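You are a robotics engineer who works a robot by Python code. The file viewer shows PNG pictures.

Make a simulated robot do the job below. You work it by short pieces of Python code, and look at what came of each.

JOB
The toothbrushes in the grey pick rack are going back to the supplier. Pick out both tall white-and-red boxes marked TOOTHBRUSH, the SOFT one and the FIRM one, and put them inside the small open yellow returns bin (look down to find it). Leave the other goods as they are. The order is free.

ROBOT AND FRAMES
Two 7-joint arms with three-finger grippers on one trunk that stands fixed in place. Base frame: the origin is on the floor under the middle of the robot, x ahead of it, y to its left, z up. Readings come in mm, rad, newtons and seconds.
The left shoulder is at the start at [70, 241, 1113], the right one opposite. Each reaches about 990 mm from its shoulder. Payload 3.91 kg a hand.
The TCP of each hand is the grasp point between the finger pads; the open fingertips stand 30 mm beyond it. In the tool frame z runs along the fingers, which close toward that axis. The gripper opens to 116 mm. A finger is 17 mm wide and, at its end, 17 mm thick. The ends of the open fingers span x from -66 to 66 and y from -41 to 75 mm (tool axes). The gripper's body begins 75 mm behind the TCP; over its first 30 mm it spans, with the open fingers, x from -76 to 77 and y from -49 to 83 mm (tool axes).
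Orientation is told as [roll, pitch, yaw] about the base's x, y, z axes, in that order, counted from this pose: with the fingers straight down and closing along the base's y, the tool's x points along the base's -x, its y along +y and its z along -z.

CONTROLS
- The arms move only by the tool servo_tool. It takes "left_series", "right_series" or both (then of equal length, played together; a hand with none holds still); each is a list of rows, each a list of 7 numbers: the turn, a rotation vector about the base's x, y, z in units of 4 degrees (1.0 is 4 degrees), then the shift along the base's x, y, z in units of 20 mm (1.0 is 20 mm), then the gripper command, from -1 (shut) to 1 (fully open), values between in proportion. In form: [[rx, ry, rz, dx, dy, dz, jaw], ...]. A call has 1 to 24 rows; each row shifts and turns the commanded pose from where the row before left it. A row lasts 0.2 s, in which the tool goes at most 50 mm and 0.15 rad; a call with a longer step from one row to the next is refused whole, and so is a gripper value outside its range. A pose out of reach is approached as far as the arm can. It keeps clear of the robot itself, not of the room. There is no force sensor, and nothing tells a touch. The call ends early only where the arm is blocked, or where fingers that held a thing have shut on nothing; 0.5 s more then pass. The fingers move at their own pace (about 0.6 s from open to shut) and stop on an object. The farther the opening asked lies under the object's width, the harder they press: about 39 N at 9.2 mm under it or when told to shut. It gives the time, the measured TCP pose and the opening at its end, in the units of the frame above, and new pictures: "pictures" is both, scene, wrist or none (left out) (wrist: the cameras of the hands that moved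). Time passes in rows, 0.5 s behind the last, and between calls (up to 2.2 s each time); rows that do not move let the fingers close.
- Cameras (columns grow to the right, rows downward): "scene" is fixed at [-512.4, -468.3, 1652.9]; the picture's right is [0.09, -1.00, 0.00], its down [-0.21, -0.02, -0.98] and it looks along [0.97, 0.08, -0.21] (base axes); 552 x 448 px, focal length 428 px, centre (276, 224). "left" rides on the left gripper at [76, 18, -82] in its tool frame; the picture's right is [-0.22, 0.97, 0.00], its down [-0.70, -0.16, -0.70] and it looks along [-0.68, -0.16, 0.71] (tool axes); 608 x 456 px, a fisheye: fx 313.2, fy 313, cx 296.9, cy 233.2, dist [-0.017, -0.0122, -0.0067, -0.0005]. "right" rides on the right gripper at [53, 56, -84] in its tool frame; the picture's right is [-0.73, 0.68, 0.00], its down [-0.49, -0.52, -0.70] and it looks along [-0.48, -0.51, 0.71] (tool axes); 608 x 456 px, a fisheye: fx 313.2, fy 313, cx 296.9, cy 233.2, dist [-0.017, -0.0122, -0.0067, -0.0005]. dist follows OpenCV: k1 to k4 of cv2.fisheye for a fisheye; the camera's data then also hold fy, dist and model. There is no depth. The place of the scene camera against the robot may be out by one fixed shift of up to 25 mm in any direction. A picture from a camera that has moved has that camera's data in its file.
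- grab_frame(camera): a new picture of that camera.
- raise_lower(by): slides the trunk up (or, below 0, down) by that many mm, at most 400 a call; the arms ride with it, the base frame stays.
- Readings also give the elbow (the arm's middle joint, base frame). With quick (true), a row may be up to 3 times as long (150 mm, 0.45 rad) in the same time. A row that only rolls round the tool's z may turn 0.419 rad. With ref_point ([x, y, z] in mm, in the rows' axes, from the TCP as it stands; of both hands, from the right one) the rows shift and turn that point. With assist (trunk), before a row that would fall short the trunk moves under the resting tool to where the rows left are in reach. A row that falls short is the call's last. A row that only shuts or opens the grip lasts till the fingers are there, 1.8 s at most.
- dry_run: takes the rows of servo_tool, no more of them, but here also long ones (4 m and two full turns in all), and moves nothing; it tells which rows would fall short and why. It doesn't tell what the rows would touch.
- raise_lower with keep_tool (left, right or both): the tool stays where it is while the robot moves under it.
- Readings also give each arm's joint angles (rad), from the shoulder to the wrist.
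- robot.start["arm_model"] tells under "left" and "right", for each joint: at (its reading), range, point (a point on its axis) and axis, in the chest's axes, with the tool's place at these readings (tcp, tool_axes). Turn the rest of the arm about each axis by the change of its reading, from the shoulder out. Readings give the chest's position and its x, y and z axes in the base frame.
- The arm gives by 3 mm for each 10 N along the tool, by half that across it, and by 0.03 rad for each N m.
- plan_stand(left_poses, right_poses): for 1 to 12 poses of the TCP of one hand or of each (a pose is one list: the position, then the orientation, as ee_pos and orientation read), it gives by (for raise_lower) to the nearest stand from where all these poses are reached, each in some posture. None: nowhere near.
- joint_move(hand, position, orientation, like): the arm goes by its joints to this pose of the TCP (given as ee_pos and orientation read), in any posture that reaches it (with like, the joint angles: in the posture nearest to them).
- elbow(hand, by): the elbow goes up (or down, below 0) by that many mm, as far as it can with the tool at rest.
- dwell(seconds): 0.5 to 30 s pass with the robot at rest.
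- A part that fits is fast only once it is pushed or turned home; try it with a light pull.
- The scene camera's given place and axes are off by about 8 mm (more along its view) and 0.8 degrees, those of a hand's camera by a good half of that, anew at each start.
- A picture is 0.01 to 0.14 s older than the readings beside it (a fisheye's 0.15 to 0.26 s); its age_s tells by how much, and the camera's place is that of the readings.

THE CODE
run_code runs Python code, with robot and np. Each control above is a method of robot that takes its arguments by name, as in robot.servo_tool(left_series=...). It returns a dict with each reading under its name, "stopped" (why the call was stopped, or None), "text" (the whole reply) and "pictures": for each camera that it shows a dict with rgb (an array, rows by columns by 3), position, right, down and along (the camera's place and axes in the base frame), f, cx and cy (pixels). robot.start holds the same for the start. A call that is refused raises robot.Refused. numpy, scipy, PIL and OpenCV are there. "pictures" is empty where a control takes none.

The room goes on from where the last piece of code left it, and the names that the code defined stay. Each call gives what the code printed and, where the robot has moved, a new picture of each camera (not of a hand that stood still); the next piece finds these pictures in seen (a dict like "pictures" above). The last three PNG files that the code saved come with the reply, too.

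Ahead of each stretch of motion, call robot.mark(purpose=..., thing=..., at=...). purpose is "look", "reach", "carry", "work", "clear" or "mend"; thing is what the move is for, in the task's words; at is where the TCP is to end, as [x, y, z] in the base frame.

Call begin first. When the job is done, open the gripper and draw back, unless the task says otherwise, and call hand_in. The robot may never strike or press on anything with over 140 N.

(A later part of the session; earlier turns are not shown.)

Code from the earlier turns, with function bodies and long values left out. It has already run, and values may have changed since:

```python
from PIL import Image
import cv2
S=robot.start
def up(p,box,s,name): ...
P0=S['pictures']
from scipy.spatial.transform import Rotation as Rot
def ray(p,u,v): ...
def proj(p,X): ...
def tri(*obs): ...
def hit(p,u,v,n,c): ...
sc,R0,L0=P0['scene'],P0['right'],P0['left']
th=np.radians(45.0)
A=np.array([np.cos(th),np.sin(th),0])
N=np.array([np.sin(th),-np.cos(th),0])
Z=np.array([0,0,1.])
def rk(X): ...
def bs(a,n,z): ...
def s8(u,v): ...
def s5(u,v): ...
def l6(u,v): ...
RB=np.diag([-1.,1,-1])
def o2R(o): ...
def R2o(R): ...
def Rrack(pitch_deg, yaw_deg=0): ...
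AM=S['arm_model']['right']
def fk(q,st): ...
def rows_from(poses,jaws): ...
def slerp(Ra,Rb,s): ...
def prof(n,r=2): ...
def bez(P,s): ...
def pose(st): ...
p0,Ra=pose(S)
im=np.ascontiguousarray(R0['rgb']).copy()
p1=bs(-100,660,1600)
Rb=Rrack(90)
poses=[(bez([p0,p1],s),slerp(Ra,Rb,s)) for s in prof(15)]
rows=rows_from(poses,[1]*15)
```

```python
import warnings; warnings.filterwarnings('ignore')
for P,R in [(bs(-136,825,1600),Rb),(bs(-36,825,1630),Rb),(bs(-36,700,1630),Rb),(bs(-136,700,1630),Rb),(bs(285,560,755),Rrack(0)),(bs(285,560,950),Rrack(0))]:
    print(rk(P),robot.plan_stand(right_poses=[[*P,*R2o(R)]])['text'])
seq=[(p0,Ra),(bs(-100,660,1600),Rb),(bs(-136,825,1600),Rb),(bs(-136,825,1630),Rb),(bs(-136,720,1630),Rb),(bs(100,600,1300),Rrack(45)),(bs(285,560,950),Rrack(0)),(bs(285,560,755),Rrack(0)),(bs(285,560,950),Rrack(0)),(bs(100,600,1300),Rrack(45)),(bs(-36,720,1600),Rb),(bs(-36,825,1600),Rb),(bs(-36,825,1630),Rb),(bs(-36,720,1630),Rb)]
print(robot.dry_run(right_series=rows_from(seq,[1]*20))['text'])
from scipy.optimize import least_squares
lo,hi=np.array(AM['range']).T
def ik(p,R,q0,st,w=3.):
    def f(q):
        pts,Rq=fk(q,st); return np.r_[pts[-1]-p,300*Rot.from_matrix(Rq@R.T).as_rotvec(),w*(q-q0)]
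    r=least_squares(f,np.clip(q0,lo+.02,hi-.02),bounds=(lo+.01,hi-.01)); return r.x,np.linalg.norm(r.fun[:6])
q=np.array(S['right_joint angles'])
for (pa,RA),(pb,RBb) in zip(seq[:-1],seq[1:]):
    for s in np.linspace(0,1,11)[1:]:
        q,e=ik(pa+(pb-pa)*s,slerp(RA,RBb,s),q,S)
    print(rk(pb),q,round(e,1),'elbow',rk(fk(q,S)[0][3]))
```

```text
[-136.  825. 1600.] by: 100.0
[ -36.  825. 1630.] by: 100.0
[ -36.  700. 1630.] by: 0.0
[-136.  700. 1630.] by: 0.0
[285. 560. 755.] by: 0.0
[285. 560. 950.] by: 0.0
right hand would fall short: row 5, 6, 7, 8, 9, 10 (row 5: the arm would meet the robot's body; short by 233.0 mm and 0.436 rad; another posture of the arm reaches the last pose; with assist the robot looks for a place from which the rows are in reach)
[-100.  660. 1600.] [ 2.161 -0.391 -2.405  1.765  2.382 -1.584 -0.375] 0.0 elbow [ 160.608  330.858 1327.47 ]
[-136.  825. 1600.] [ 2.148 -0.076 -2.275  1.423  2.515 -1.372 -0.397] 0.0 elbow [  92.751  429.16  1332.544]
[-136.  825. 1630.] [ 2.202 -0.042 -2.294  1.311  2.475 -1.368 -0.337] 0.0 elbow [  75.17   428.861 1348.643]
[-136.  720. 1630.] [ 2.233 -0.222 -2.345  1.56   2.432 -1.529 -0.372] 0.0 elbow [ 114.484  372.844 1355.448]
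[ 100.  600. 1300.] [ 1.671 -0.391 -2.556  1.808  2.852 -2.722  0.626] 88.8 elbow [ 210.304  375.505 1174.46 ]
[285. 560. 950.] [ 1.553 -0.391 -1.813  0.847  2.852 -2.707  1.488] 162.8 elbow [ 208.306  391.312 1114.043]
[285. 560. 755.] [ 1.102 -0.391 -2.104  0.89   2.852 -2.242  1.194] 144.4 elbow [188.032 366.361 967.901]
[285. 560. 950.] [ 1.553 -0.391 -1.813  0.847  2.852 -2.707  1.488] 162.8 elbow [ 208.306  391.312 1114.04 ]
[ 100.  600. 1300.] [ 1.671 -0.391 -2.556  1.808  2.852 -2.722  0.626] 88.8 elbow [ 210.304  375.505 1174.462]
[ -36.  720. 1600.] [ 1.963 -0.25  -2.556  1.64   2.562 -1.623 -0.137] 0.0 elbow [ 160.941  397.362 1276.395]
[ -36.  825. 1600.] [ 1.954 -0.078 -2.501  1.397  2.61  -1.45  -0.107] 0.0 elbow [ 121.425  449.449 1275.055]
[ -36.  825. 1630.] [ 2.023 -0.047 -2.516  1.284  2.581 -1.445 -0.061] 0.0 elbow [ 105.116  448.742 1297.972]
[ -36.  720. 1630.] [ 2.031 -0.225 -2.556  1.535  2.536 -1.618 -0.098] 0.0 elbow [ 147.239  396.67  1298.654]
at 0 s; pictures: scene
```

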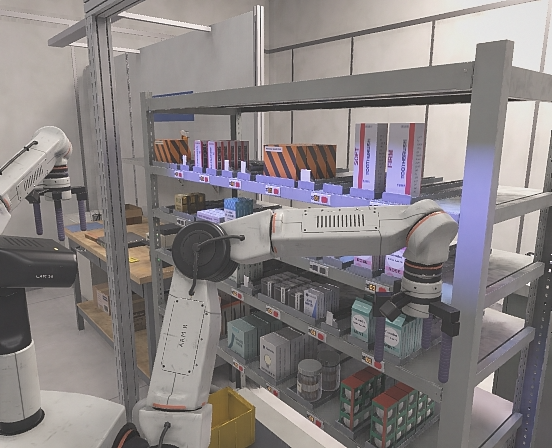

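```python
import time
PT=np.array(AM['point']);AX=np.array(AM['axis']);AX=AX/np.linalg.norm(AX,axis=1)[:,None];Q0=np.array(AM['at'])
KS=[np.array([[0,-a[2],a[1]],[a[2],0,-a[0]],[-a[1],a[0],0]]) for a in AX];K2=[k@k for k in KS]
TA=np.array(AM['tool_axes']).T;TC=np.array(AM['tcp']);CH=np.array(S['chest position'])+[4,-2,0];CA=np.array(S['chest axes']).T
def fkj(q,dz=0):
    R=CA.copy();t=CH+[0,0,dz];pts=[];axs=[]
    for i in range(7):
        pts.append(R@PT[i]+t);axs.append(R@AX[i]);d=q[i]-Q0[i]
        Ri=np.eye(3)+np.sin(d)*KS[i]+(1-np.cos(d))*K2[i]
        t=t+R@(PT[i]-Ri@PT[i]);R=R@Ri
    p=R@TC+t;pts=np.array(pts);axs=np.array(axs)
    J=np.r_[np.cross(axs,p-pts).T,300*axs.T]
    return p,R@TA,J,pts
def ik2(p,R,q,dz=0,it=40):
    q=q.copy()
    for _ in range(it):
        pp,RR,J,pts=fkj(q,dz);e=np.r_[p-pp,300*Rot.from_matrix(R@RR.T).as_rotvec()]
        if np.linalg.norm(e)<.3:break
        dq=J.T@np.linalg.solve(J@J.T+100*np.eye(6),e);dq*=min(1,.5/np.abs(dq).max())
        q=np.clip(q+dq,lo+.03,hi-.03)
    return q,np.linalg.norm(e),pts
rng=np.random.default_rng(0)
def enum(p,R,dz,n=120):
    out=[]
    for _ in range(n):
        q,e,pts=ik2(p,R,rng.uniform(lo,hi),dz)
        if e<1 and all(np.abs(q-o[0]).max()>.45 for o in out): out.append((q,pts[3]))
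    for q,el in sorted(out,key=lambda o:(o[0][5]>0,o[0][2])): print('  ',q.round(2),'elbow base',el.round(0))
for dz in (0,180):
    for nm,P,R in [('grasp',bs(-36,825,1630),Rb),('out',bs(-36,710,1630),Rb),('bin',bs(285,560,755),Rrack(0))]:
        print(dz,nm);enum(P,R,dz)
```

```text
0 grasp
   [ 2.01 -0.04 -2.54  1.3   2.6  -1.47 -0.05] elbow base [ 397. -247. 1296.]
   [ 0.01  2.34 -2.54  1.3  -1.66 -1.34  1.24] elbow base [  99. -496. 1383.]
   [ 2.38 -0.31 -1.89  1.3   1.93 -0.98 -0.38] elbow base [ 317. -160. 1380.]
   [-0.39  2.16 -1.83  1.3  -1.89 -1.63  1.17] elbow base [ 170. -533. 1324.]
   [ 2.72 -0.33 -1.36  1.3   1.34 -0.62 -0.42] elbow base [ 228. -154. 1438.]
   [ 2.91 -0.26 -1.06  1.3   0.83 -0.44 -0.22] elbow base [ 175. -176. 1464.]
   [-0.89  2.2  -1.05  1.3  -2.15 -1.84  1.03] elbow base [ 251. -526. 1276.]
   [ 2.66  0.99  1.45  1.3  -1.93 -1.67  1.16] elbow base [ 184. -535. 1315.]
   [ 2.12  0.88  2.32  1.3  -2.25 -1.88  0.97] elbow base [ 278. -514. 1264.]
   [ 2.01 -0.04 -2.54  1.3  -1.39  1.47  2.24] elbow base [ 397. -247. 1295.]
   [-0.02  2.31 -2.47  1.3   0.68  1.37 -2.68] elbow base [ 105. -502. 1377.]
   [-0.37  2.17 -1.87  1.3   0.29  1.62 -2.93] elbow base [ 167. -533. 1326.]
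   [ 2.57 -0.34 -1.59  1.3  -1.92  0.77  2.3 ] elbow base [ 269. -150. 1414.]
   [ 2.91  0.94  1.06  1.3   0.42  1.54 -2.84] elbow base [ 145. -526. 1342.]
   [ 2.01  0.8   2.54  1.3  -0.47  1.91  2.79] elbow base [ 307. -497. 1253.]
0 out
   [ 2.05 -0.27 -2.54  1.56  2.49 -1.61 -0.12] elbow base [ 383. -164. 1303.]
   [ 0.06  2.23 -2.27  1.56 -1.59 -1.76  1.41] elbow base [  81. -522. 1359.]
   [-0.45  2.12 -1.56  1.56 -1.75 -2.07  1.38] elbow base [ 169. -542. 1312.]
   [-1.12  2.37 -0.55  1.56 -2.14 -2.37  1.13] elbow base [ 312. -489. 1258.]
   [ 2.94  1.    1.25  1.56 -1.68 -1.94  1.4 ] elbow base [ 130. -538. 1332.]
   [ 2.3   0.96  2.12  1.56 -1.89 -2.25  1.3 ] elbow base [ 237. -530. 1283.]
   [ 2.05 -0.27 -2.54  1.56 -1.61  1.61  2.05] elbow base [ 383. -164. 1303.]
   [ 0.21  2.34 -2.54  1.56  0.67  1.6  -2.68] elbow base [  43. -497. 1383.]
   [-0.65  2.14 -1.28  1.56 -0.19  2.17  2.97] elbow base [ 203. -539. 1297.]
   [ 2.05  0.8   2.54  1.56 -0.72  2.36  2.54] elbow base [ 302. -497. 1261.]
0 bin
   [ 2.21 -0.33 -0.15  1.73  0.79 -0.65  0.59] elbow base [ 376. -129. 1296.]
   [ 2.2   0.11  0.2   1.73 -0.3  -0.61  1.38] elbow base [ 391. -276. 1302.]
   [ 1.41  0.8   1.47  1.73 -1.23 -1.64  2.23] elbow base [ 351. -486. 1063.]
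   [ 1.01  0.76  1.97  1.73 -1.3  -1.99  2.33] elbow base [ 326. -476.  970.]
   [ 0.62  0.5   2.54  1.73 -1.34 -2.55  2.47] elbow base [ 291. -404.  857.]
   [ 2.22 -0.26 -0.09  1.73 -2.83  0.61 -2.77] elbow base [ 380. -152. 1302.]
   [ 2.09  0.39  0.47  1.73  1.9   0.84 -1.77] elbow base [ 390. -370. 1261.]
   [ 1.85  0.65  0.87  1.73  1.4   1.2  -1.74] elbow base [ 376. -449. 1178.]
   [ 1.36  0.8   1.52  1.73  0.89  1.67 -1.91] elbow base [ 348. -487. 1053.]
   [ 0.96  0.74  2.04  1.73  0.45  2.05 -2.18] elbow base [ 322. -471.  956.]
   [ 0.62  0.5   2.54  1.73 -0.25  2.55 -2.72] elbow base [ 291. -403.  857.]
180 grasp
   [ 0.05  1.89 -2.54  1.84 -1.98 -1.58  1.53] elbow base [  93. -588. 1429.]
   [ 1.65 -0.22 -2.41  1.84  2.75 -1.42 -0.31] elbow base [ 436. -183. 1346.]
   [-1.12  1.79 -1.17  1.84 -2.09 -1.8   1.37] elbow base [ 167. -598. 1352.]
   [ 2.94 -0.36 -0.93  1.84  2.49 -0.23 -2.  ] elbow base [ 166. -136. 1636.]
   [ 2.94  1.32  0.93  1.84 -2.02 -1.66  1.48] elbow base [ 116. -596. 1402.]
   [ 2.49  1.36  1.44  1.84 -2.05 -1.74  1.43] elbow base [ 142. -599. 1375.]
   [ 1.55  1.25  2.54  1.84 -2.17 -1.89  1.27] elbow base [ 210. -588. 1317.]
   [ 0.05  1.89 -2.54  1.84  0.22  1.58 -2.55] elbow base [  93. -588. 1429.]
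   [ 1.72 -0.29 -2.33  1.84 -1.22  1.34  1.99] elbow base [ 428. -161. 1367.]
   [-0.52  1.78 -1.85  1.84  0.05  1.72 -2.76] elbow base [ 135. -599. 1382.]
   [-1.1   1.79 -1.2   1.84 -0.07  1.8  -2.89] elbow base [ 166. -598. 1353.]
   [ 2.69  1.35  1.22  1.84  0.06  1.71 -2.74] elbow base [ 132. -598. 1386.]
   [ 2.18  1.36  1.79  1.84 -0.04  1.78 -2.86] elbow base [ 158. -599. 1360.]
180 out
   [-0.21  1.78 -2.03  2.1  -1.77 -2.07  1.67] elbow base [ 109. -599. 1393.]
   [-0.67  1.76 -1.53  2.1  -1.78 -2.15  1.64] elbow base [ 135. -601. 1373.]
   [-1.12  1.79 -1.03  2.1  -1.81 -2.23  1.62] elbow base [ 163. -599. 1354.]
   [ 2.94  1.36  1.11  2.1  -1.77 -2.07  1.67] elbow base [ 109. -599. 1393.]
   [ 1.83  1.32  2.32  2.1  -1.82 -2.27  1.6 ] elbow base [ 179. -596. 1343.]
   [ 0.24  1.88 -2.53  2.1   0.15  1.93 -2.69] elbow base [  69. -591. 1425.]
   [-0.52  1.76 -1.69  2.1  -0.1   2.12 -2.95] elbow base [ 127. -601. 1379.]
180 bin
   [ 1.76 -0.32 -0.23  1.45  0.89 -0.48  0.45] elbow base [ 428. -136. 1327.]
   [ 1.78 -0.12 -0.01  1.45  0.19 -0.38  0.9 ] elbow base [ 440. -201. 1338.]
   [ 1.78  0.    0.12  1.45 -0.26 -0.4   1.25] elbow base [ 443. -241. 1336.]
   [ 1.69  0.28  0.45  1.45 -0.96 -0.62  1.78] elbow base [ 434. -332. 1308.]
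   [ 1.35  0.61  1.1   1.45 -1.4  -1.13  2.03] elbow base [ 383. -430. 1207.]
   [ 0.78  0.63  1.95  1.45 -1.68 -1.64  2.04] elbow base [ 305. -436. 1074.]
   [ 0.44  0.39  2.54  1.45 -1.94 -1.99  1.94] elbow base [ 246. -366.  987.]
   [ 1.78 -0.2  -0.1   1.45 -2.83  0.41 -2.67] elbow base [ 436. -173. 1336.]
   [ 1.78 -0.04  0.08  1.45  2.83  0.39 -2.2 ] elbow base [ 442. -227. 1338.]
   [ 1.69  0.29  0.46  1.45  1.83  0.64 -1.67] elbow base [ 433. -336. 1306.]
   [ 1.44  0.56  0.95  1.45  1.25  1.02 -1.69] elbow base [ 396. -417. 1231.]
   [ 0.73  0.61  2.03  1.45  0.41  1.69 -2.13] elbow base [ 297. -431. 1062.]
   [ 0.44  0.39  2.54  1.45 -0.1   1.99 -2.51] elbow base [ 246. -366.  987.]
at 0 s; pictures: none, as the robot has not moved
```

```python
def dr(seq):
    try: return robot.dry_run(right_series=rows_from(seq,[1]*30))['text']
    except Exception as e: return 'REF '+str(e)
for a in (-136,-36):
    head=[(p0,Ra),(bs(a,690,1600),Rb),(bs(a,825,1600),Rb),(bs(a,825,1630),Rb),(bs(a,720,1630),Rb)]
    tail=[(bs(285,560,950),Rrack(0)),(bs(285,560,755),Rrack(0))]
    for mid in ([(bs(a,660,1400),Rrack(45)),(bs(a,600,1100),Rrack(10))],
                [(bs(a,660,1400),Rrack(70)),(bs(a+50,620,1100),Rrack(20))],
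                [(bs(a,660,1450),Rrack(20)),(bs(a+50,620,1200),Rrack(0))],
                [(bs(-200,660,1400),Rrack(45)),(bs(-150,600,1050),Rrack(0))],
                [(bs(a+100,660,1400),Rrack(20))]):
        print(a,[tuple(rk(m[0]).round()) for m in mid],dr(head+mid+tail))
qs=np.array(S['right_joint angles'])
for like in ([2.9,1,1.25,1.56,-1.68,-1.94,1.4],[2.3,.96,2.12,1.56,-1.89,-2.25,1.3],[2.9,.94,1.06,1.5,.42,1.54,-2.84]):
    qg,e,_=ik2(bs(-120,680,1600),Rb,np.array(like)); print(qg,e)
    for s in np.linspace(0,1,9):
        p,R,J,pts=fkj(qs+(qg-qs)*s); print('   ',rk(p).round(),rk(pts[5]).round(),pts[3].round())
```

```text
-136 [(np.float64(-136.0), np.float64(660.0), np.float64(1400.0)), (np.float64(-136.0), np.float64(600.0), np.float64(1100.0))] right hand would fall short: row 7, 8 (row 7: joint 2, 6 at its end (1 is at the shoulder); short by 369.0 mm and 0.14 rad; another posture of the arm reaches the last pose; with assist the robot looks for a place from which the rows are in reach)
-136 [(np.float64(-136.0), np.float64(660.0), np.float64(1400.0)), (np.float64(-86.0), np.float64(620.0), np.float64(1100.0))] right hand would fall short: row 7, 8 (row 7: joint 2, 5, 6 at its end (1 is at the shoulder); short by 359.0 mm and 0.314 rad; another posture of the arm reaches the last pose; with assist the robot looks for a place from which the rows are in reach)
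-136 [(np.float64(-136.0), np.float64(660.0), np.float64(1450.0)), (np.float64(-86.0), np.float64(620.0), np.float64(1200.0))] right hand would fall short: row 7, 8 (row 7: joint 2, 6 at its end (1 is at the shoulder); short by 397.0 mm and 0.0 rad; another posture of the arm reaches the last pose; with assist the robot looks for a place from which the rows are in reach)
-136 [(np.float64(-200.0), np.float64(660.0), np.float64(1400.0)), (np.float64(-150.0), np.float64(600.0), np.float64(1050.0))] right hand would fall short: row 7, 8 (row 7: joint 2, 6 at its end (1 is at the shoulder); short by 358.0 mm and 0.0 rad; another posture of the arm reaches the last pose; with assist the robot looks for a place from which the rows are in reach)
-136 [(np.float64(-36.0), np.float64(660.0), np.float64(1400.0))] right hand would fall short: row 6, 7 (row 6: the arm would meet the robot's body; short by 562.0 mm and 0.349 rad; another posture of the arm reaches the last pose; with assist the robot looks for a place from which the rows are in reach)
-36 [(np.float64(-36.0), np.float64(660.0), np.float64(1400.0)), (np.float64(-36.0), np.float64(600.0), np.float64(1100.0))] right hand would fall short: row 6, 7, 8 (row 6: joint 2, 6 at its end (1 is at the shoulder); short by 55.0 mm and 0.105 rad; another posture of the arm reaches the last pose; with assist the robot looks for a place from which the rows are in reach)
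-36 [(np.float64(-36.0), np.float64(660.0), np.float64(1400.0)), (np.float64(14.0), np.float64(620.0), np.float64(1100.0))] right hand would fall short: row 5, 6, 7, 8 (row 5: joint 2, 3 at its end (1 is at the shoulder); short by 44.0 mm and 0.07 rad; another posture of the arm reaches the last pose; with assist the robot looks for a place from which the rows are in reach)
-36 [(np.float64(-36.0), np.float64(660.0), np.float64(1450.0)), (np.float64(14.0), np.float64(620.0), np.float64(1200.0))] right hand would fall short: row 6, 7, 8 (row 6: the arm would meet the robot's body; short by 235.0 mm and 0.332 rad; another posture of the arm reaches the last pose; with assist the robot looks for a place from which the rows are in reach)
-36 [(np.float64(-200.0), np.float64(660.0), np.float64(1400.0)), (np.float64(-150.0), np.float64(600.0), np.float64(1050.0))] right hand would fall short: row 7, 8 (row 7: joint 2, 6 at its end (1 is at the shoulder); short by 358.0 mm and 0.0 rad; another posture of the arm reaches the last pose; with assist the robot looks for a place from which the rows are in reach)
-36 [(np.float64(64.0), np.float64(660.0), np.float64(1400.0))] right hand would fall short: row 5, 6, 7 (row 5: the arm would meet the robot's body; short by 57.0 mm and 0.279 rad; another posture of the arm reaches the last pose; with assist the robot looks for a place from which the rows are in reach)
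[ 2.937  1.203  1.426  1.742 -1.625 -2.119  1.354] 0.24476655902118838
    [-321.  619. 1281.] [-321.  618. 1506.] [ 226. -278. 1450.]
    [-287.  634. 1172.] [-274.  724. 1377.] [ 224. -331. 1441.]
    [-241.  650. 1100.] [-180.  777. 1275.] [ 219. -379. 1426.]
    [-177.  680. 1064.] [ -63.  783. 1228.] [ 211. -420. 1409.]
    [ -91.  721. 1069.] [  43.  750. 1247.] [ 199. -457. 1389.]
    [   2.  755. 1136.] [ 106.  691. 1324.] [ 183. -491. 1368.]
    [  59.  766. 1271.] [ 102.  617. 1433.] [ 162. -522. 1342.]
    [  28.  743. 1448.] [  22.  537. 1538.] [ 138. -551. 1310.]
    [-120.  680. 1600.] [-120.  455. 1600.] [ 111. -577. 1271.]
[ 2.312  1.141  2.203  1.743 -1.722 -2.36   1.319] 0.11888346238712082
    [-321.  619. 1281.] [-321.  618. 1506.] [ 226. -278. 1450.]
    [-252.  644. 1149.] [-223.  753. 1345.] [ 252. -327. 1427.]
    [-178.  656. 1062.] [ -79.  794. 1209.] [ 272. -369. 1400.]
    [ -84.  674. 1013.] [  73.  763. 1147.] [ 283. -404. 1374.]
    [  34.  695. 1016.] [ 193.  693. 1175.] [ 285. -437. 1349.]
    [ 147.  710. 1098.] [ 242.  617. 1279.] [ 277. -469. 1326.]
    [ 191.  718. 1263.] [ 201.  555. 1418.] [ 259. -503. 1303.]
    [ 105.  715. 1461.] [  71.  506. 1539.] [ 230. -537. 1277.]
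    [-120.  680. 1600.] [-120.  455. 1600.] [ 192. -569. 1247.]
[ 2.937  1.201  1.296  1.754  0.106  2.091 -2.972] 79.89193933357734
    [-321.  619. 1281.] [-321.  618. 1506.] [ 226. -278. 1450.]
    [-257.  757. 1159.] [-280.  720. 1379.] [ 224. -331. 1441.]
    [-138.  853. 1073.] [-194.  775. 1276.] [ 219. -379. 1427.]
    [  10.  907. 1059.] [ -83.  784. 1223.] [ 210. -421. 1409.]
    [ 140.  921. 1131.] [  22.  758. 1232.] [ 198. -458. 1389.]
    [ 202.  900. 1267.] [  91.  706. 1298.] [ 183. -492. 1366.]
    [ 169.  853. 1418.] [ 100.  640. 1399.] [ 163. -523. 1340.]
    [  56.  789. 1526.] [  39.  566. 1504.] [ 140. -552. 1309.]
    [ -86.  714. 1560.] [ -83.  490. 1577.] [ 116. -577. 1270.]
at 0 s; pictures: scene
```

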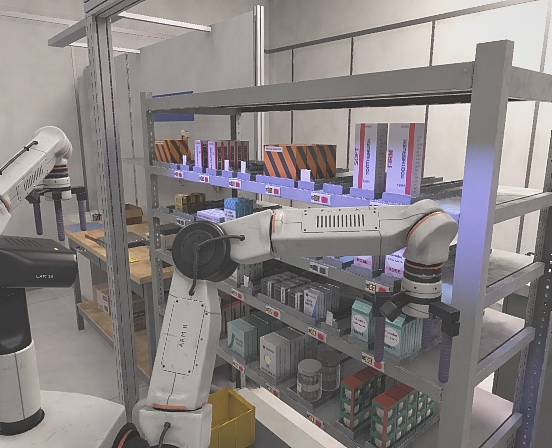

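```python
a=-36
for via in [(100,620,1230),(200,600,1230),(280,560,1200)]:
    seq=[(p0,Ra),(bs(*via),Rrack(0,20)),(bs(a,720,1600),Rb),(bs(a,825,1630),Rb),(bs(a,720,1630),Rb),(bs(285,560,950),Rrack(0)),(bs(285,560,755),Rrack(0))]
    print(via,dr(seq))
HP=np.array([[0,75,30],[66,-41,30],[-66,-41,30],[0,85,-75],[77,-49,-75],[-77,-49,-75],[80,80,-90]],float)
def pathinfo(qa,qb,n=12):
    T=[];W=[];RR=[];nmax=[];E=[];amin=[]
    for s in np.linspace(0,1,n+1):
        p,R,J,pts=fkj(qa+(qb-qa)*s);T.append(p);W.append(pts[5]);RR.append(R);E.append(pts[3])
        h=p+HP@R.T
        nmax.append(max((h@N).max(),pts[5]@N+75));amin.append((h@A).min())
    T=np.array(T);W=np.array(W)
    d=T[-1]-T[0];t=np.clip((T-T[0])@d/(d@d),0,1);dev=np.linalg.norm(T-T[0]-t[:,None]*d,axis=1).max()
    sink=min(T[0,2],T[-1,2])-T[:,2].min()
    rot=sum(np.arccos(np.clip((np.trace(x@y.T)-1)/2,-1,1)) for x,y in zip(RR[:-1],RR[1:]))
    return dict(L=np.linalg.norm(np.diff(T,axis=0),axis=1).sum(),LW=np.linalg.norm(np.diff(W,axis=0),axis=1).sum(),rot=rot,dev=dev,sink=sink,nmax=max(nmax),amin=min(amin),ey=max(e[1] for e in E),T=T,W=W,E=np.array(E),R=RR)
from scipy.optimize import minimize
PG=bs(-30,690,1605)
res={}
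for like in ([2.8,1,1.4,1.6,-1.7,-2.0,1.4],[2.3,.96,2.12,1.56,-1.89,-2.25,1.3]):
    qg,e,_=ik2(PG,Rb,np.array(like))
    def cost(qm):
        c=0
        for I in (pathinfo(qs,qm,8),pathinfo(qm,qg,8)):
            c+=I['L']+.2*I['LW']+100*I['rot']+10*max(0,I['dev']-140)+10*max(0,I['sink']-20)+10*max(0,I['nmax']-728)+10*max(0,I['ey']+215)
        return c
    r=minimize(cost,np.array([2.85,0.1,0,1.6,-.3,-1.8,.5]),bounds=list(zip(lo+.1,hi-.1)),method='Powell',options=dict(maxfev=1500))
    qm=r.x;print('qg',qg,e,'qm',qm,r.fun);res[like[0]]=(qm,qg)
    for I in (pathinfo(qs,qm,6),pathinfo(qm,qg,6)):
        print({k:round(v,1) for k,v in I.items() if np.isscalar(v)})
        for t,w,e,R in zip(I['T'],I['W'],I['E'],I['R']): print('    ',rk(t).round(),rk(w).round(),e.round(),rk(R[:,2]).round(2),rk(R[:,1]).round(2))
```

```text
(100, 620, 1230) right hand would fall short: row 1, 2, 5, 6 (row 1: the arm would meet the robot's body; short by 165.0 mm and 0.157 rad; another posture of the arm reaches the last pose; with assist the robot looks for a place from which the rows are in reach)
(200, 600, 1230) right hand would fall short: row 1, 2, 5, 6 (row 1: the arm would meet the robot's body; short by 272.0 mm and 0.227 rad; another posture of the arm reaches the last pose; with assist the robot looks for a place from which the rows are in reach)
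(280, 560, 1200) right hand would fall short: row 1, 2, 5, 6 (row 1: the arm would meet the robot's body; short by 363.0 mm and 0.244 rad; another posture of the arm reaches the last pose; with assist the robot looks for a place from which the rows are in reach)
qg [ 2.833  1.054  1.398  1.681 -1.658 -2.092  1.49 ] 0.004306119158532141 qm [ 2.831 -0.063  0.159  1.624 -0.3   -1.8    1.249] 2425.5766283772964
{'L': np.float64(537.4), 'LW': np.float64(756.8), 'rot': np.float64(1.6), 'dev': np.float64(77.5), 'sink': np.float64(20.5), 'nmax': np.float64(803.2), 'amin': np.float64(-410.0), 'ey': np.float64(-215.0)}
     [-321.  619. 1281.] [-321.  618. 1506.] [ 226. -278. 1450.] [ 0.  0. -1.] [ 0.71 -0.71 -0.  ]
     [-259.  646. 1237.] [-237.  687. 1457.] [ 228. -273. 1449.] [-0.1  -0.19 -0.98] [ 0.78 -0.62  0.04]
     [-191.  665. 1206.] [-129.  726. 1414.] [ 230. -265. 1449.] [-0.27 -0.27 -0.92] [ 0.82 -0.57 -0.08]
     [-116.  679. 1189.] [  -9.  728. 1381.] [ 230. -255. 1449.] [-0.47 -0.22 -0.85] [ 0.78 -0.55 -0.29]
     [ -29.  684. 1182.] [ 111.  694. 1358.] [ 229. -243. 1450.] [-0.63 -0.04 -0.78] [ 0.69 -0.5  -0.53]
     [  70.  676. 1187.] [ 220.  623. 1346.] [ 224. -229. 1452.] [-0.67  0.23 -0.7 ] [ 0.61 -0.38 -0.7 ]
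     [ 179.  643. 1203.] [ 307.  523. 1343.] [ 217. -215. 1454.] [-0.57  0.53 -0.63] [ 0.63 -0.21 -0.75]
{'L': np.float64(546.3), 'LW': np.float64(466.7), 'rot': np.float64(1.6), 'dev': np.float64(123.0), 'sink': np.float64(0.0), 'nmax': np.float64(728.0), 'amin': np.float64(-79.0), 'ey': np.float64(-215.0)}
     [ 179.  643. 1203.] [ 307.  523. 1343.] [ 217. -215. 1454.] [-0.57  0.53 -0.63] [ 0.63 -0.21 -0.75]
     [ 207.  649. 1227.] [ 305.  502. 1367.] [ 215. -277. 1454.] [-0.44  0.65 -0.62] [ 0.61 -0.3  -0.74]
     [ 228.  655. 1278.] [ 286.  482. 1410.] [ 209. -339. 1445.] [-0.25  0.77 -0.59] [ 0.63 -0.33 -0.7 ]
     [ 229.  662. 1353.] [ 244.  468. 1466.] [ 198. -399. 1426.] [-0.07  0.86 -0.5 ] [ 0.72 -0.31 -0.63]
     [ 192.  671. 1445.] [ 177.  461. 1524.] [ 184. -456. 1397.] [ 0.06  0.93 -0.35] [ 0.83 -0.24 -0.49]
     [ 106.  682. 1536.] [  85.  461. 1574.] [ 165. -506. 1359.] [ 0.09  0.98 -0.17] [ 0.95 -0.14 -0.28]
     [ -30.  690. 1605.] [ -30.  465. 1605.] [ 143. -549. 1311.] [0. 1. 0.] [ 1. -0. -0.]
qg [ 2.273  0.996  2.131  1.681 -1.804 -2.358  1.425] 0.008497632592422416 qm [ 2.575 -0.052  0.334  1.305  0.296 -2.742  1.633] 2995.289803694217
{'L': np.float64(574.5), 'LW': np.float64(874.8), 'rot': np.float64(1.8), 'dev': np.float64(74.3), 'sink': np.float64(20.6), 'nmax': np.float64(831.8), 'amin': np.float64(-410.0), 'ey': np.float64(-213.5)}
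     [-321.  619. 1281.] [-321.  618. 1506.] [ 226. -278. 1450.] [ 0.  0. -1.] [ 0.71 -0.71 -0.  ]
     [-229.  649. 1243.] [-210.  708. 1459.] [ 243. -273. 1442.] [-0.09 -0.26 -0.96] [ 0.75 -0.65  0.11]
     [-140.  662. 1216.] [ -76.  755. 1410.] [ 259. -266. 1434.] [-0.28 -0.42 -0.86] [ 0.78 -0.62  0.04]
     [ -52.  663. 1200.] [  66.  757. 1367.] [ 274. -255. 1425.] [-0.53 -0.42 -0.74] [ 0.74 -0.65 -0.16]
     [  38.  654. 1194.] [ 202.  714. 1336.] [ 285. -242. 1418.] [-0.73 -0.26 -0.63] [ 0.61 -0.67 -0.42]
     [ 131.  633. 1198.] [ 319.  634. 1322.] [ 293. -228. 1412.] [-0.84 -0.   -0.55] [ 0.44 -0.6  -0.67]
     [ 223.  594. 1215.] [ 405.  527. 1329.] [ 298. -214. 1407.] [-0.81  0.3  -0.51] [ 0.37 -0.41 -0.83]
{'L': np.float64(609.2), 'LW': np.float64(577.2), 'rot': np.float64(2.2), 'dev': np.float64(134.8), 'sink': np.float64(4.1), 'nmax': np.float64(728.1), 'amin': np.float64(-79.0), 'ey': np.float64(-213.5)}
     [ 223.  594. 1215.] [ 405.  527. 1329.] [ 298. -214. 1407.] [-0.81  0.3  -0.51] [ 0.37 -0.41 -0.83]
     [ 254.  604. 1211.] [ 405.  493. 1336.] [ 309. -270. 1399.] [-0.67  0.49 -0.56] [ 0.32 -0.49 -0.81]
     [ 284.  614. 1242.] [ 381.  465. 1380.] [ 313. -327. 1384.] [-0.43  0.66 -0.61] [ 0.36 -0.5  -0.79]
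     [ 291.  628. 1312.] [ 326.  451. 1447.] [ 308. -384. 1364.] [-0.16  0.79 -0.6 ] [ 0.5  -0.46 -0.73]
     [ 252.  652. 1413.] [ 237.  454. 1518.] [ 293. -440. 1338.] [ 0.07  0.88 -0.47] [ 0.71 -0.37 -0.6 ]
     [ 146.  679. 1522.] [ 115.  463. 1576.] [ 269. -493. 1307.] [ 0.14  0.96 -0.24] [ 0.91 -0.22 -0.35]
     [ -30.  690. 1605.] [ -30.  465. 1605.] [ 234. -539. 1271.] [0. 1. 0.] [ 1. -0. -0.]
at 0 s; pictures: scene
```

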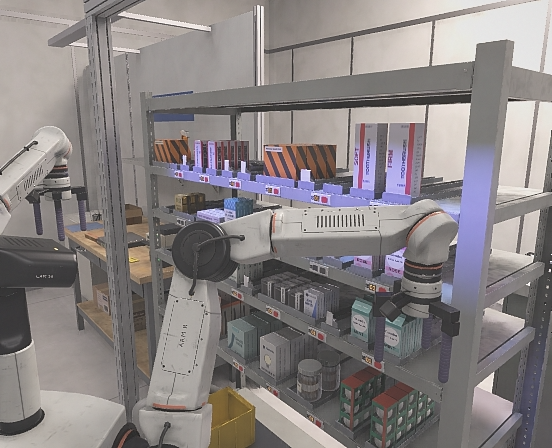

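```python
def fkb(Q):
    n=len(Q);R=np.tile(CA,(n,1,1));t=np.tile(CH,(n,1));pts=[]
    for i in range(7):
        pts.append(R@PT[i]+t);d=(Q[:,i]-Q0[i])[:,None,None]
        Ri=np.eye(3)+np.sin(d)*KS[i]+(1-np.cos(d))*K2[i]
        t=t+np.einsum('nij,nj->ni',R,PT[i]-Ri@PT[i]);R=R@Ri
    return R@TC+t,R@TA,np.array(pts)
def pathinfo(qa,qb,n=12):
    T,RR,pts=fkb(qa+(qb-qa)*np.linspace(0,1,n+1)[:,None]);W=pts[5];E=pts[3]
    h=T[:,None,:]+np.einsum('nij,kj->nki',RR,HP)
    d=T[-1]-T[0];t=np.clip((T-T[0])@d/(d@d),0,1);dev=np.linalg.norm(T-T[0]-t[:,None]*d,axis=1).max()
    rot=np.arccos(np.clip(((RR[:-1]*RR[1:]).sum((1,2))-1)/2,-1,1)).sum()
    return dict(L=np.linalg.norm(np.diff(T,axis=0),axis=1).sum(),LW=np.linalg.norm(np.diff(W,axis=0),axis=1).sum(),rot=rot,dev=dev,sink=min(T[0,2],T[-1,2])-T[:,2].min(),nmax=max((h@N).max(),(W@N).max()+75),amin=(h@A).min(),ey=E[:,1].max(),wz=W[:,2].max(),T=T,W=W,E=E,R=RR)
def show(qa,qb):
    I=pathinfo(qa,qb,6);print({k:round(float(v),1) for k,v in I.items() if np.isscalar(v)})
    for t,w,e,R in zip(I['T'],I['W'],I['E'],I['R']): print('    ',rk(t).round(),rk(w).round(),e.round(),rk(R[:,2]).round(2),rk(R[:,1]).round(2))
PG=bs(-36,680,1605)
for like in ([2.7,1,1.5,1.6,-1.7,-2.0,1.4],):
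  qg,e,_=ik2(PG,Rb,np.array(like))
  for init in ([2.8,0.1,0,.7,-.3,-2.2,.5],[2.8,0.2,-.5,.6,0,-1.6,.2],[2.8,0.2,.5,.9,-1,-1.6,.8]):
    def cost(qm):
        c=0
        for I in (pathinfo(qs,qm),pathinfo(qm,qg)):
            c+=I['L']+.2*I['LW']+100*I['rot']+sum(max(0,x)**2*.5 for x in (I['dev']-130,I['sink']-15,I['nmax']-720,I['ey']+250,I['wz']-1790))
        return c/1000
    r=minimize(cost,np.array(init),bounds=list(zip(lo+.12,hi-.12)),method='L-BFGS-B',options=dict(maxiter=150,eps=1e-5))
    qm=r.x;print('qg',qg,e,'qm',qm,r.fun);show(qs,qm);show(qm,qg)
print('gantry',rk(hit(sc,100,16,N,610)),rk(hit(sc,145,0,N,610)))
print('head',hit(sc,76,268,(0,1,0),-100),hit(sc,70,287,(0,1,0),-100),hit(sc,40,238,(0,1,0),0),hit(sc,18,400,(0,1,0),0))
```

```text
qg [ 2.771  1.066  1.503  1.701 -1.647 -2.163  1.5  ] 0.02239922496379837 qm [ 2.847  0.01   0.462  1.028  0.124 -2.742  0.564] 6.932005047574367
{'L': 615.3, 'LW': 840.2, 'rot': 1.7, 'dev': 116.5, 'sink': 19.5, 'nmax': 818.5, 'amin': -410.0, 'ey': -232.8, 'wz': 1596.4}
     [-321.  619. 1281.] [-321.  618. 1506.] [ 226. -278. 1450.] [ 0.  0. -1.] [ 0.71 -0.71 -0.  ]
     [-233.  656. 1262.] [-212.  705. 1480.] [ 229. -277. 1448.] [-0.09 -0.22 -0.97] [ 0.6  -0.79  0.12]
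     [-142.  677. 1263.] [ -77.  744. 1468.] [ 230. -273. 1448.] [-0.29 -0.3  -0.91] [ 0.48 -0.87  0.13]
     [ -49.  684. 1284.] [  62.  731. 1474.] [ 230. -265. 1449.] [-0.49 -0.21 -0.84] [ 0.33 -0.94  0.04]
     [  46.  672. 1323.] [ 186.  670. 1499.] [ 227. -255. 1451.] [-0.62  0.01 -0.78] [ 0.16 -0.98 -0.14]
     [ 134.  638. 1380.] [ 276.  572. 1542.] [ 220. -244. 1454.] [-0.63  0.29 -0.72] [-0.   -0.93 -0.37]
     [ 204.  580. 1451.] [ 321.  454. 1596.] [ 209. -233. 1458.] [-0.52  0.56 -0.65] [-0.08 -0.78 -0.61]
{'L': 342.7, 'LW': 367.1, 'rot': 2.1, 'dev': 62.3, 'sink': 6.2, 'nmax': 739.1, 'amin': -85.0, 'ey': -232.8, 'wz': 1608.9}
     [ 204.  580. 1451.] [ 321.  454. 1596.] [ 209. -233. 1458.] [-0.52  0.56 -0.65] [-0.08 -0.78 -0.61]
     [ 187.  615. 1445.] [ 290.  474. 1587.] [ 210. -293. 1455.] [-0.45  0.63 -0.63] [ 0.05 -0.69 -0.72]
     [ 172.  643. 1452.] [ 250.  481. 1587.] [ 207. -353. 1442.] [-0.34  0.72 -0.6 ] [ 0.22 -0.56 -0.8 ]
     [ 152.  665. 1474.] [ 198.  480. 1594.] [ 199. -410. 1420.] [-0.21  0.82 -0.53] [ 0.45 -0.4  -0.8 ]
     [ 116.  680. 1511.] [ 132.  475. 1603.] [ 187. -463. 1389.] [-0.07  0.91 -0.41] [ 0.71 -0.24 -0.66]
     [  56.  686. 1558.] [  53.  467. 1609.] [ 171. -511. 1351.] [ 0.01  0.97 -0.23] [ 0.92 -0.1  -0.39]
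     [ -36.  680. 1605.] [ -36.  455. 1605.] [ 151. -552. 1305.] [0. 1. 0.] [ 1. -0.  0.]
qg [ 2.771  1.066  1.503  1.701 -1.647 -2.163  1.5  ] 0.02239922496379837 qm [ 2.847 -0.038  0.016  1.197  0.869 -2.742  0.624] 6.576109930063858
{'L': 521.8, 'LW': 680.2, 'rot': 1.0, 'dev': 82.4, 'sink': 25.4, 'nmax': 810.4, 'amin': -410.0, 'ey': -229.0, 'wz': 1520.0}
     [-321.  619. 1281.] [-321.  618. 1506.] [ 226. -278. 1450.] [ 0.  0. -1.] [ 0.71 -0.71 -0.  ]
     [-234.  652. 1263.] [-237.  687. 1485.] [ 227. -275. 1450.] [ 0.01 -0.15 -0.99] [ 0.65 -0.75  0.12]
     [-146.  666. 1256.] [-134.  727. 1472.] [ 227. -269. 1450.] [-0.05 -0.27 -0.96] [ 0.59 -0.78  0.19]
     [ -60.  662. 1259.] [ -22.  735. 1469.] [ 226. -261. 1451.] [-0.17 -0.33 -0.93] [ 0.53 -0.83  0.19]
     [  21.  644. 1272.] [  89.  711. 1476.] [ 224. -252. 1452.] [-0.3 -0.3 -0.9] [ 0.46 -0.88  0.14]
     [  95.  612. 1294.] [ 189.  656. 1494.] [ 219. -241. 1454.] [-0.42 -0.2  -0.89] [ 0.36 -0.93  0.03]
     [ 161.  569. 1323.] [ 270.  576. 1520.] [ 212. -229. 1457.] [-0.48 -0.03 -0.88] [ 0.26 -0.96 -0.11]
{'L': 448.9, 'LW': 384.1, 'rot': 2.4, 'dev': 85.7, 'sink': 16.6, 'nmax': 750.4, 'amin': -85.0, 'ey': -229.0, 'wz': 1605.0}
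     [ 161.  569. 1323.] [ 270.  576. 1520.] [ 212. -229. 1457.] [-0.48 -0.03 -0.88] [ 0.26 -0.96 -0.11]
     [ 149.  600. 1306.] [ 269.  575. 1494.] [ 215. -289. 1453.] [-0.54  0.11 -0.84] [ 0.26 -0.92 -0.29]
     [ 149.  630. 1312.] [ 257.  556. 1495.] [ 212. -348. 1441.] [-0.48  0.33 -0.81] [ 0.26 -0.83 -0.5 ]
     [ 152.  658. 1348.] [ 224.  529. 1517.] [ 205. -406. 1420.] [-0.32  0.57 -0.75] [ 0.38 -0.65 -0.66]
     [ 138.  680. 1417.] [ 164.  502. 1552.] [ 192. -460. 1390.] [-0.11  0.79 -0.6 ] [ 0.61 -0.42 -0.67]
     [  83.  690. 1511.] [  76.  478. 1586.] [ 174. -510. 1352.] [ 0.03  0.94 -0.33] [ 0.88 -0.19 -0.44]
     [ -36.  680. 1605.] [ -36.  455. 1605.] [ 151. -552. 1305.] [0. 1. 0.] [ 1. -0.  0.]
qg [ 2.771  1.066  1.503  1.701 -1.647 -2.163  1.5  ] 0.02239922496379837 qm [ 2.847  0.019  0.504  1.132 -0.481 -2.706  0.796] 6.862993172527378
{'L': 628.0, 'LW': 860.6, 'rot': 2.3, 'dev': 114.3, 'sink': 21.8, 'nmax': 819.9, 'amin': -410.0, 'ey': -234.9, 'wz': 1562.2}
     [-321.  619. 1281.] [-321.  618. 1506.] [ 226. -278. 1450.] [ 0.  0. -1.] [ 0.71 -0.71 -0.  ]
     [-250.  644. 1260.] [-213.  706. 1473.] [ 229. -278. 1448.] [-0.17 -0.28 -0.95] [ 0.64 -0.76  0.11]
     [-179.  668. 1267.] [ -77.  745. 1452.] [ 231. -273. 1448.] [-0.45 -0.34 -0.82] [ 0.55 -0.84  0.05]
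     [ -96.  691. 1300.] [  65.  732. 1451.] [ 231. -266. 1448.] [-0.72 -0.18 -0.67] [ 0.38 -0.91 -0.16]
     [   2.  697. 1355.] [ 192.  669. 1471.] [ 227. -256. 1451.] [-0.85  0.12 -0.52] [ 0.15 -0.88 -0.45]
     [ 103.  670. 1432.] [ 287.  568. 1510.] [ 220. -245. 1454.] [-0.82  0.46 -0.35] [-0.05 -0.66 -0.75]
     [ 183.  603. 1525.] [ 336.  442. 1562.] [ 209. -235. 1459.] [-0.68  0.72 -0.16] [-0.06 -0.27 -0.96]
{'L': 286.8, 'LW': 379.5, 'rot': 1.9, 'dev': 55.4, 'sink': 15.4, 'nmax': 728.1, 'amin': -85.0, 'ey': -234.9, 'wz': 1606.7}
     [ 183.  603. 1525.] [ 336.  442. 1562.] [ 209. -235. 1459.] [-0.68  0.72 -0.16] [-0.06 -0.27 -0.96]
     [ 175.  635. 1511.] [ 302.  456. 1563.] [ 209. -295. 1455.] [-0.56  0.79 -0.23] [ 0.1  -0.21 -0.97]
     [ 163.  657. 1510.] [ 258.  462. 1571.] [ 206. -354. 1442.] [-0.42  0.86 -0.27] [ 0.3  -0.15 -0.94]
     [ 142.  671. 1521.] [ 203.  464. 1584.] [ 198. -411. 1420.] [-0.27  0.92 -0.28] [ 0.54 -0.09 -0.84]
     [ 105.  680. 1545.] [ 135.  463. 1598.] [ 187. -464. 1389.] [-0.13  0.96 -0.24] [ 0.77 -0.05 -0.64]
     [  47.  683. 1575.] [  54.  461. 1607.] [ 171. -512. 1351.] [-0.03  0.99 -0.14] [ 0.94 -0.02 -0.35]
     [ -36.  680. 1605.] [ -36.  455. 1605.] [ 151. -552. 1305.] [0. 1. 0.] [ 1. -0.  0.]
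gantry [1146.947  610.    2100.445] [ 724.173  610.    2068.588]
head [ 101.025 -100.    1444.435] [  79.764 -100.    1420.843] [ 168.251    0.    1474.129] [  66.003    0.    1230.046]
at 0 s; pictures: none, as the robot has not moved
```

```python
def legcost(I): return I['L']+.2*I['LW']+80*I['rot']+sum(max(0,x)*8 for x in (I['dev']-150,I['sink']-25,I['nmax']-745,I['ey']+245,I['wz']-1830))
def cem(cost,mu,sd,lo_,hi_,it=28,n=110,k=14):
    mu=np.array(mu,float);C=np.diag(np.array(sd,float)**2);best=(1e18,None)
    for _ in range(it):
        X=np.clip(rng.multivariate_normal(mu,C,n),lo_,hi_);c=np.array([cost(x) for x in X]);i=np.argsort(c)[:k]
        if c[i[0]]<best[0]: best=(c[i[0]],X[i[0]])
        D=X[i]-mu;C=.5*C+.5*D.T@D/k+1e-6*np.eye(len(mu));mu=X[i].mean(0)
    return best
t0=time.time();sol=[]
for PG in (bs(-30,660,1605),bs(10,640,1605)):
  qg,e,_=ik2(PG,Rb,np.array([2.85,1,1.3,1.6,-1.7,-2.0,1.4]))
  for init in ([2.8,0.1,0,.4,-.3,-2.2,.5],[2.8,0.1,.5,.3,-1,-2.4,.5]):
    c,qm=cem(lambda qm:legcost(pathinfo(qs,qm))+legcost(pathinfo(qm,qg)),init,[.15,.2,.6,.3,.8,.4,.8],lo+.1,hi-.1)
    print('qg',qg,'qm',qm,c,time.time()-t0);show(qs,qm);show(qm,qg);sol.append((c,qm,qg))
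```

```text
qg [ 2.926  1.037  1.326  1.728 -1.568 -2.152  1.563] qm [ 2.867  0.012  0.084  1.27   0.012 -2.76   2.366] 1849.5243978333256 1.3001530170440674
{'L': 449.8, 'LW': 688.9, 'rot': 2.6, 'dev': 69.0, 'sink': 22.1, 'nmax': 814.6, 'amin': -410.0, 'ey': -245.0, 'wz': 1506.4}
     [-321.  619. 1281.] [-321.  618. 1506.] [ 226. -278. 1450.] [ 0.  0. -1.] [ 0.71 -0.71 -0.  ]
     [-259.  634. 1260.] [-239.  689. 1477.] [ 226. -278. 1450.] [-0.09 -0.25 -0.96] [ 0.85 -0.53  0.06]
     [-202.  645. 1259.] [-137.  731. 1457.] [ 225. -275. 1450.] [-0.29 -0.38 -0.88] [ 0.92 -0.38 -0.14]
     [-144.  658. 1277.] [ -24.  740. 1449.] [ 223. -270. 1452.] [-0.53 -0.36 -0.77] [ 0.85 -0.24 -0.47]
     [ -79.  668. 1310.] [  87.  714. 1455.] [ 220. -263. 1454.] [-0.74 -0.2  -0.64] [ 0.66 -0.01 -0.75]
     [  -5.  668. 1358.] [ 188.  657. 1473.] [ 214. -254. 1456.] [-0.86  0.05 -0.51] [ 0.5   0.35 -0.79]
     [  72.  648. 1420.] [ 266.  572. 1503.] [ 205. -245. 1460.] [-0.86  0.34 -0.37] [ 0.5   0.71 -0.5 ]
{'L': 304.8, 'LW': 355.0, 'rot': 1.5, 'dev': 60.4, 'sink': 15.4, 'nmax': 745.1, 'amin': -79.0, 'ey': -245.0, 'wz': 1605.0}
     [  72.  648. 1420.] [ 266.  572. 1503.] [ 205. -245. 1460.] [-0.86  0.34 -0.37] [ 0.5   0.71 -0.5 ]
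     [  82.  673. 1404.] [ 256.  564. 1495.] [ 199. -301. 1457.] [-0.77  0.49 -0.4 ] [ 0.63  0.55 -0.54]
     [  94.  688. 1407.] [ 236.  543. 1505.] [ 190. -357. 1446.] [-0.63  0.64 -0.43] [ 0.76  0.39 -0.52]
     [ 101.  694. 1432.] [ 200.  517. 1529.] [ 178. -410. 1427.] [-0.44  0.79 -0.43] [ 0.87  0.24 -0.43]
     [  91.  691. 1478.] [ 144.  488. 1560.] [ 163. -461. 1400.] [-0.23  0.9  -0.36] [ 0.94  0.12 -0.31]
     [  50.  680. 1541.] [  66.  461. 1589.] [ 146. -506. 1365.] [-0.07  0.97 -0.21] [ 0.99  0.03 -0.16]
     [ -30.  660. 1605.] [ -30.  435. 1605.] [ 127. -546. 1321.] [0. 1. 0.] [ 1. -0. -0.]
qg [ 2.926  1.037  1.326  1.728 -1.568 -2.152  1.563] qm [ 2.867  0.011  0.08   1.265  0.071 -2.762  2.39 ] 1849.728996653014 2.494311809539795
{'L': 448.1, 'LW': 687.1, 'rot': 2.5, 'dev': 69.3, 'sink': 23.0, 'nmax': 814.6, 'amin': -410.0, 'ey': -245.0, 'wz': 1506.4}
     [-321.  619. 1281.] [-321.  618. 1506.] [ 226. -278. 1450.] [ 0.  0. -1.] [ 0.71 -0.71 -0.  ]
     [-258.  635. 1260.] [-239.  689. 1477.] [ 226. -278. 1450.] [-0.08 -0.24 -0.97] [ 0.85 -0.53  0.06]
     [-199.  646. 1258.] [-137.  731. 1458.] [ 225. -275. 1450.] [-0.27 -0.38 -0.89] [ 0.92 -0.37 -0.13]
     [-139.  658. 1274.] [ -25.  740. 1450.] [ 223. -270. 1452.] [-0.51 -0.36 -0.78] [ 0.86 -0.22 -0.45]
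     [ -74.  666. 1306.] [  87.  714. 1456.] [ 220. -262. 1454.] [-0.71 -0.21 -0.67] [ 0.68  0.   -0.73]
     [  -1.  665. 1351.] [ 186.  657. 1475.] [ 214. -254. 1456.] [-0.83  0.04 -0.55] [ 0.52  0.36 -0.77]
     [  74.  645. 1411.] [ 265.  573. 1505.] [ 205. -245. 1460.] [-0.85  0.32 -0.42] [ 0.51  0.7  -0.49]
{'L': 310.5, 'LW': 354.5, 'rot': 1.5, 'dev': 62.1, 'sink': 14.2, 'nmax': 744.8, 'amin': -79.0, 'ey': -245.0, 'wz': 1605.0}
     [  74.  645. 1411.] [ 265.  573. 1505.] [ 205. -245. 1460.] [-0.85  0.32 -0.42] [ 0.51  0.7  -0.49]
     [  83.  670. 1397.] [ 255.  565. 1496.] [ 200. -301. 1457.] [-0.77  0.47 -0.44] [ 0.64  0.55 -0.53]
     [  95.  686. 1400.] [ 235.  545. 1505.] [ 190. -357. 1446.] [-0.62  0.63 -0.47] [ 0.77  0.39 -0.51]
     [ 102.  693. 1426.] [ 200.  518. 1529.] [ 178. -410. 1427.] [-0.43  0.78 -0.46] [ 0.87  0.24 -0.43]
     [  92.  691. 1474.] [ 144.  489. 1560.] [ 163. -461. 1400.] [-0.23  0.9  -0.38] [ 0.95  0.11 -0.31]
     [  51.  680. 1539.] [  66.  461. 1589.] [ 146. -506. 1365.] [-0.07  0.97 -0.22] [ 0.99  0.03 -0.16]
     [ -30.  660. 1605.] [ -30.  435. 1605.] [ 127. -546. 1321.] [0. 1. 0.] [ 1. -0. -0.]
qg [ 2.908  0.954  1.316  1.725 -1.514 -2.207  1.674] qm [ 2.867  0.008  0.039  1.145  0.295 -2.762  2.157] 1793.761963297598 3.671051502227783
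{'L': 455.7, 'LW': 669.5, 'rot': 2.0, 'dev': 71.2, 'sink': 15.2, 'nmax': 813.4, 'amin': -410.0, 'ey': -245.0, 'wz': 1550.9}
     [-321.  619. 1281.] [-321.  618. 1506.] [ 226. -278. 1450.] [ 0.  0. -1.] [ 0.71 -0.71 -0.  ]
     [-253.  643. 1266.] [-238.  689. 1486.] [ 225. -277. 1450.] [-0.06 -0.21 -0.98] [ 0.82 -0.56  0.06]
     [-187.  658. 1267.] [-137.  730. 1475.] [ 225. -275. 1451.] [-0.22 -0.32 -0.92] [ 0.9  -0.42 -0.07]
     [-120.  668. 1284.] [ -27.  738. 1475.] [ 223. -269. 1452.] [-0.42 -0.32 -0.85] [ 0.9  -0.3  -0.33]
     [ -52.  670. 1313.] [  81.  714. 1489.] [ 219. -262. 1454.] [-0.59 -0.19 -0.78] [ 0.8  -0.11 -0.58]
     [  17.  662. 1356.] [ 176.  659. 1515.] [ 214. -254. 1457.] [-0.71  0.01 -0.71] [ 0.7   0.18 -0.7 ]
     [  83.  638. 1411.] [ 249.  579. 1551.] [ 205. -245. 1460.] [-0.74  0.26 -0.62] [ 0.66  0.5  -0.56]
{'L': 300.2, 'LW': 326.9, 'rot': 1.5, 'dev': 59.5, 'sink': 16.8, 'nmax': 745.1, 'amin': -39.0, 'ey': -245.0, 'wz': 1605.0}
     [  83.  638. 1411.] [ 249.  579. 1551.] [ 205. -245. 1460.] [-0.74  0.26 -0.62] [ 0.66  0.5  -0.56]
     [  87.  663. 1394.] [ 245.  576. 1529.] [ 201. -296. 1457.] [-0.7   0.39 -0.6 ] [ 0.71  0.38 -0.59]
     [  98.  679. 1395.] [ 234.  556. 1525.] [ 194. -347. 1448.] [-0.6   0.55 -0.58] [ 0.78  0.27 -0.56]
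     [ 108.  686. 1418.] [ 208.  524. 1538.] [ 183. -397. 1433.] [-0.44  0.72 -0.54] [ 0.86  0.17 -0.48]
     [ 106.  683. 1464.] [ 163.  488. 1562.] [ 170. -444. 1410.] [-0.25  0.87 -0.43] [ 0.93  0.09 -0.36]
     [  78.  668. 1531.] [  96.  451. 1588.] [ 155. -488. 1380.] [-0.08  0.96 -0.25] [ 0.98  0.03 -0.2 ]
     [  10.  640. 1605.] [  10.  415. 1605.] [ 137. -527. 1344.] [ 0.  1. -0.] [ 1. -0.  0.]
qg [ 2.908  0.954  1.316  1.725 -1.514 -2.207  1.674] qm [ 2.867  0.008  0.047  1.16   0.264 -2.761  2.112] 1793.5945154172132 4.842952728271484
{'L': 454.9, 'LW': 672.6, 'rot': 2.0, 'dev': 71.0, 'sink': 16.2, 'nmax': 813.7, 'amin': -410.0, 'ey': -245.0, 'wz': 1545.2}
     [-321.  619. 1281.] [-321.  618. 1506.] [ 226. -278. 1450.] [ 0.  0. -1.] [ 0.71 -0.71 -0.  ]
     [-253.  642. 1265.] [-238.  689. 1485.] [ 225. -277. 1450.] [-0.07 -0.21 -0.98] [ 0.82 -0.57  0.07]
     [-188.  657. 1266.] [-137.  730. 1472.] [ 225. -275. 1451.] [-0.23 -0.33 -0.92] [ 0.9  -0.44 -0.07]
     [-122.  666. 1282.] [ -26.  739. 1472.] [ 223. -270. 1452.] [-0.43 -0.32 -0.84] [ 0.89 -0.32 -0.33]
     [ -55.  670. 1312.] [  83.  714. 1485.] [ 219. -262. 1454.] [-0.61 -0.2  -0.77] [ 0.79 -0.15 -0.59]
     [  15.  662. 1355.] [ 178.  658. 1510.] [ 214. -254. 1457.] [-0.73  0.02 -0.69] [ 0.68  0.14 -0.72]
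     [  83.  639. 1410.] [ 252.  578. 1545.] [ 205. -245. 1460.] [-0.75  0.27 -0.6 ] [ 0.65  0.47 -0.6 ]
{'L': 299.0, 'LW': 327.1, 'rot': 1.5, 'dev': 59.7, 'sink': 16.1, 'nmax': 744.9, 'amin': -39.0, 'ey': -245.0, 'wz': 1605.0}
     [  83.  639. 1410.] [ 252.  578. 1545.] [ 205. -245. 1460.] [-0.75  0.27 -0.6 ] [ 0.65  0.47 -0.6 ]
     [  87.  663. 1394.] [ 247.  574. 1525.] [ 201. -296. 1457.] [-0.71  0.4  -0.58] [ 0.7   0.36 -0.62]
     [  99.  679. 1396.] [ 235.  553. 1522.] [ 194. -347. 1448.] [-0.61  0.56 -0.56] [ 0.77  0.25 -0.58]
     [ 109.  686. 1419.] [ 209.  522. 1536.] [ 183. -397. 1433.] [-0.45  0.73 -0.52] [ 0.85  0.16 -0.5 ]
     [ 107.  682. 1466.] [ 163.  486. 1561.] [ 170. -444. 1410.] [-0.25  0.87 -0.42] [ 0.92  0.09 -0.37]
     [  78.  667. 1532.] [  96.  450. 1587.] [ 155. -488. 1380.] [-0.08  0.97 -0.25] [ 0.98  0.03 -0.2 ]
     [  10.  640. 1605.] [  10.  415. 1605.] [ 137. -527. 1344.] [ 0.  1. -0.] [ 1. -0.  0.]
at 0 s; pictures: none, as the robot has not moved
```

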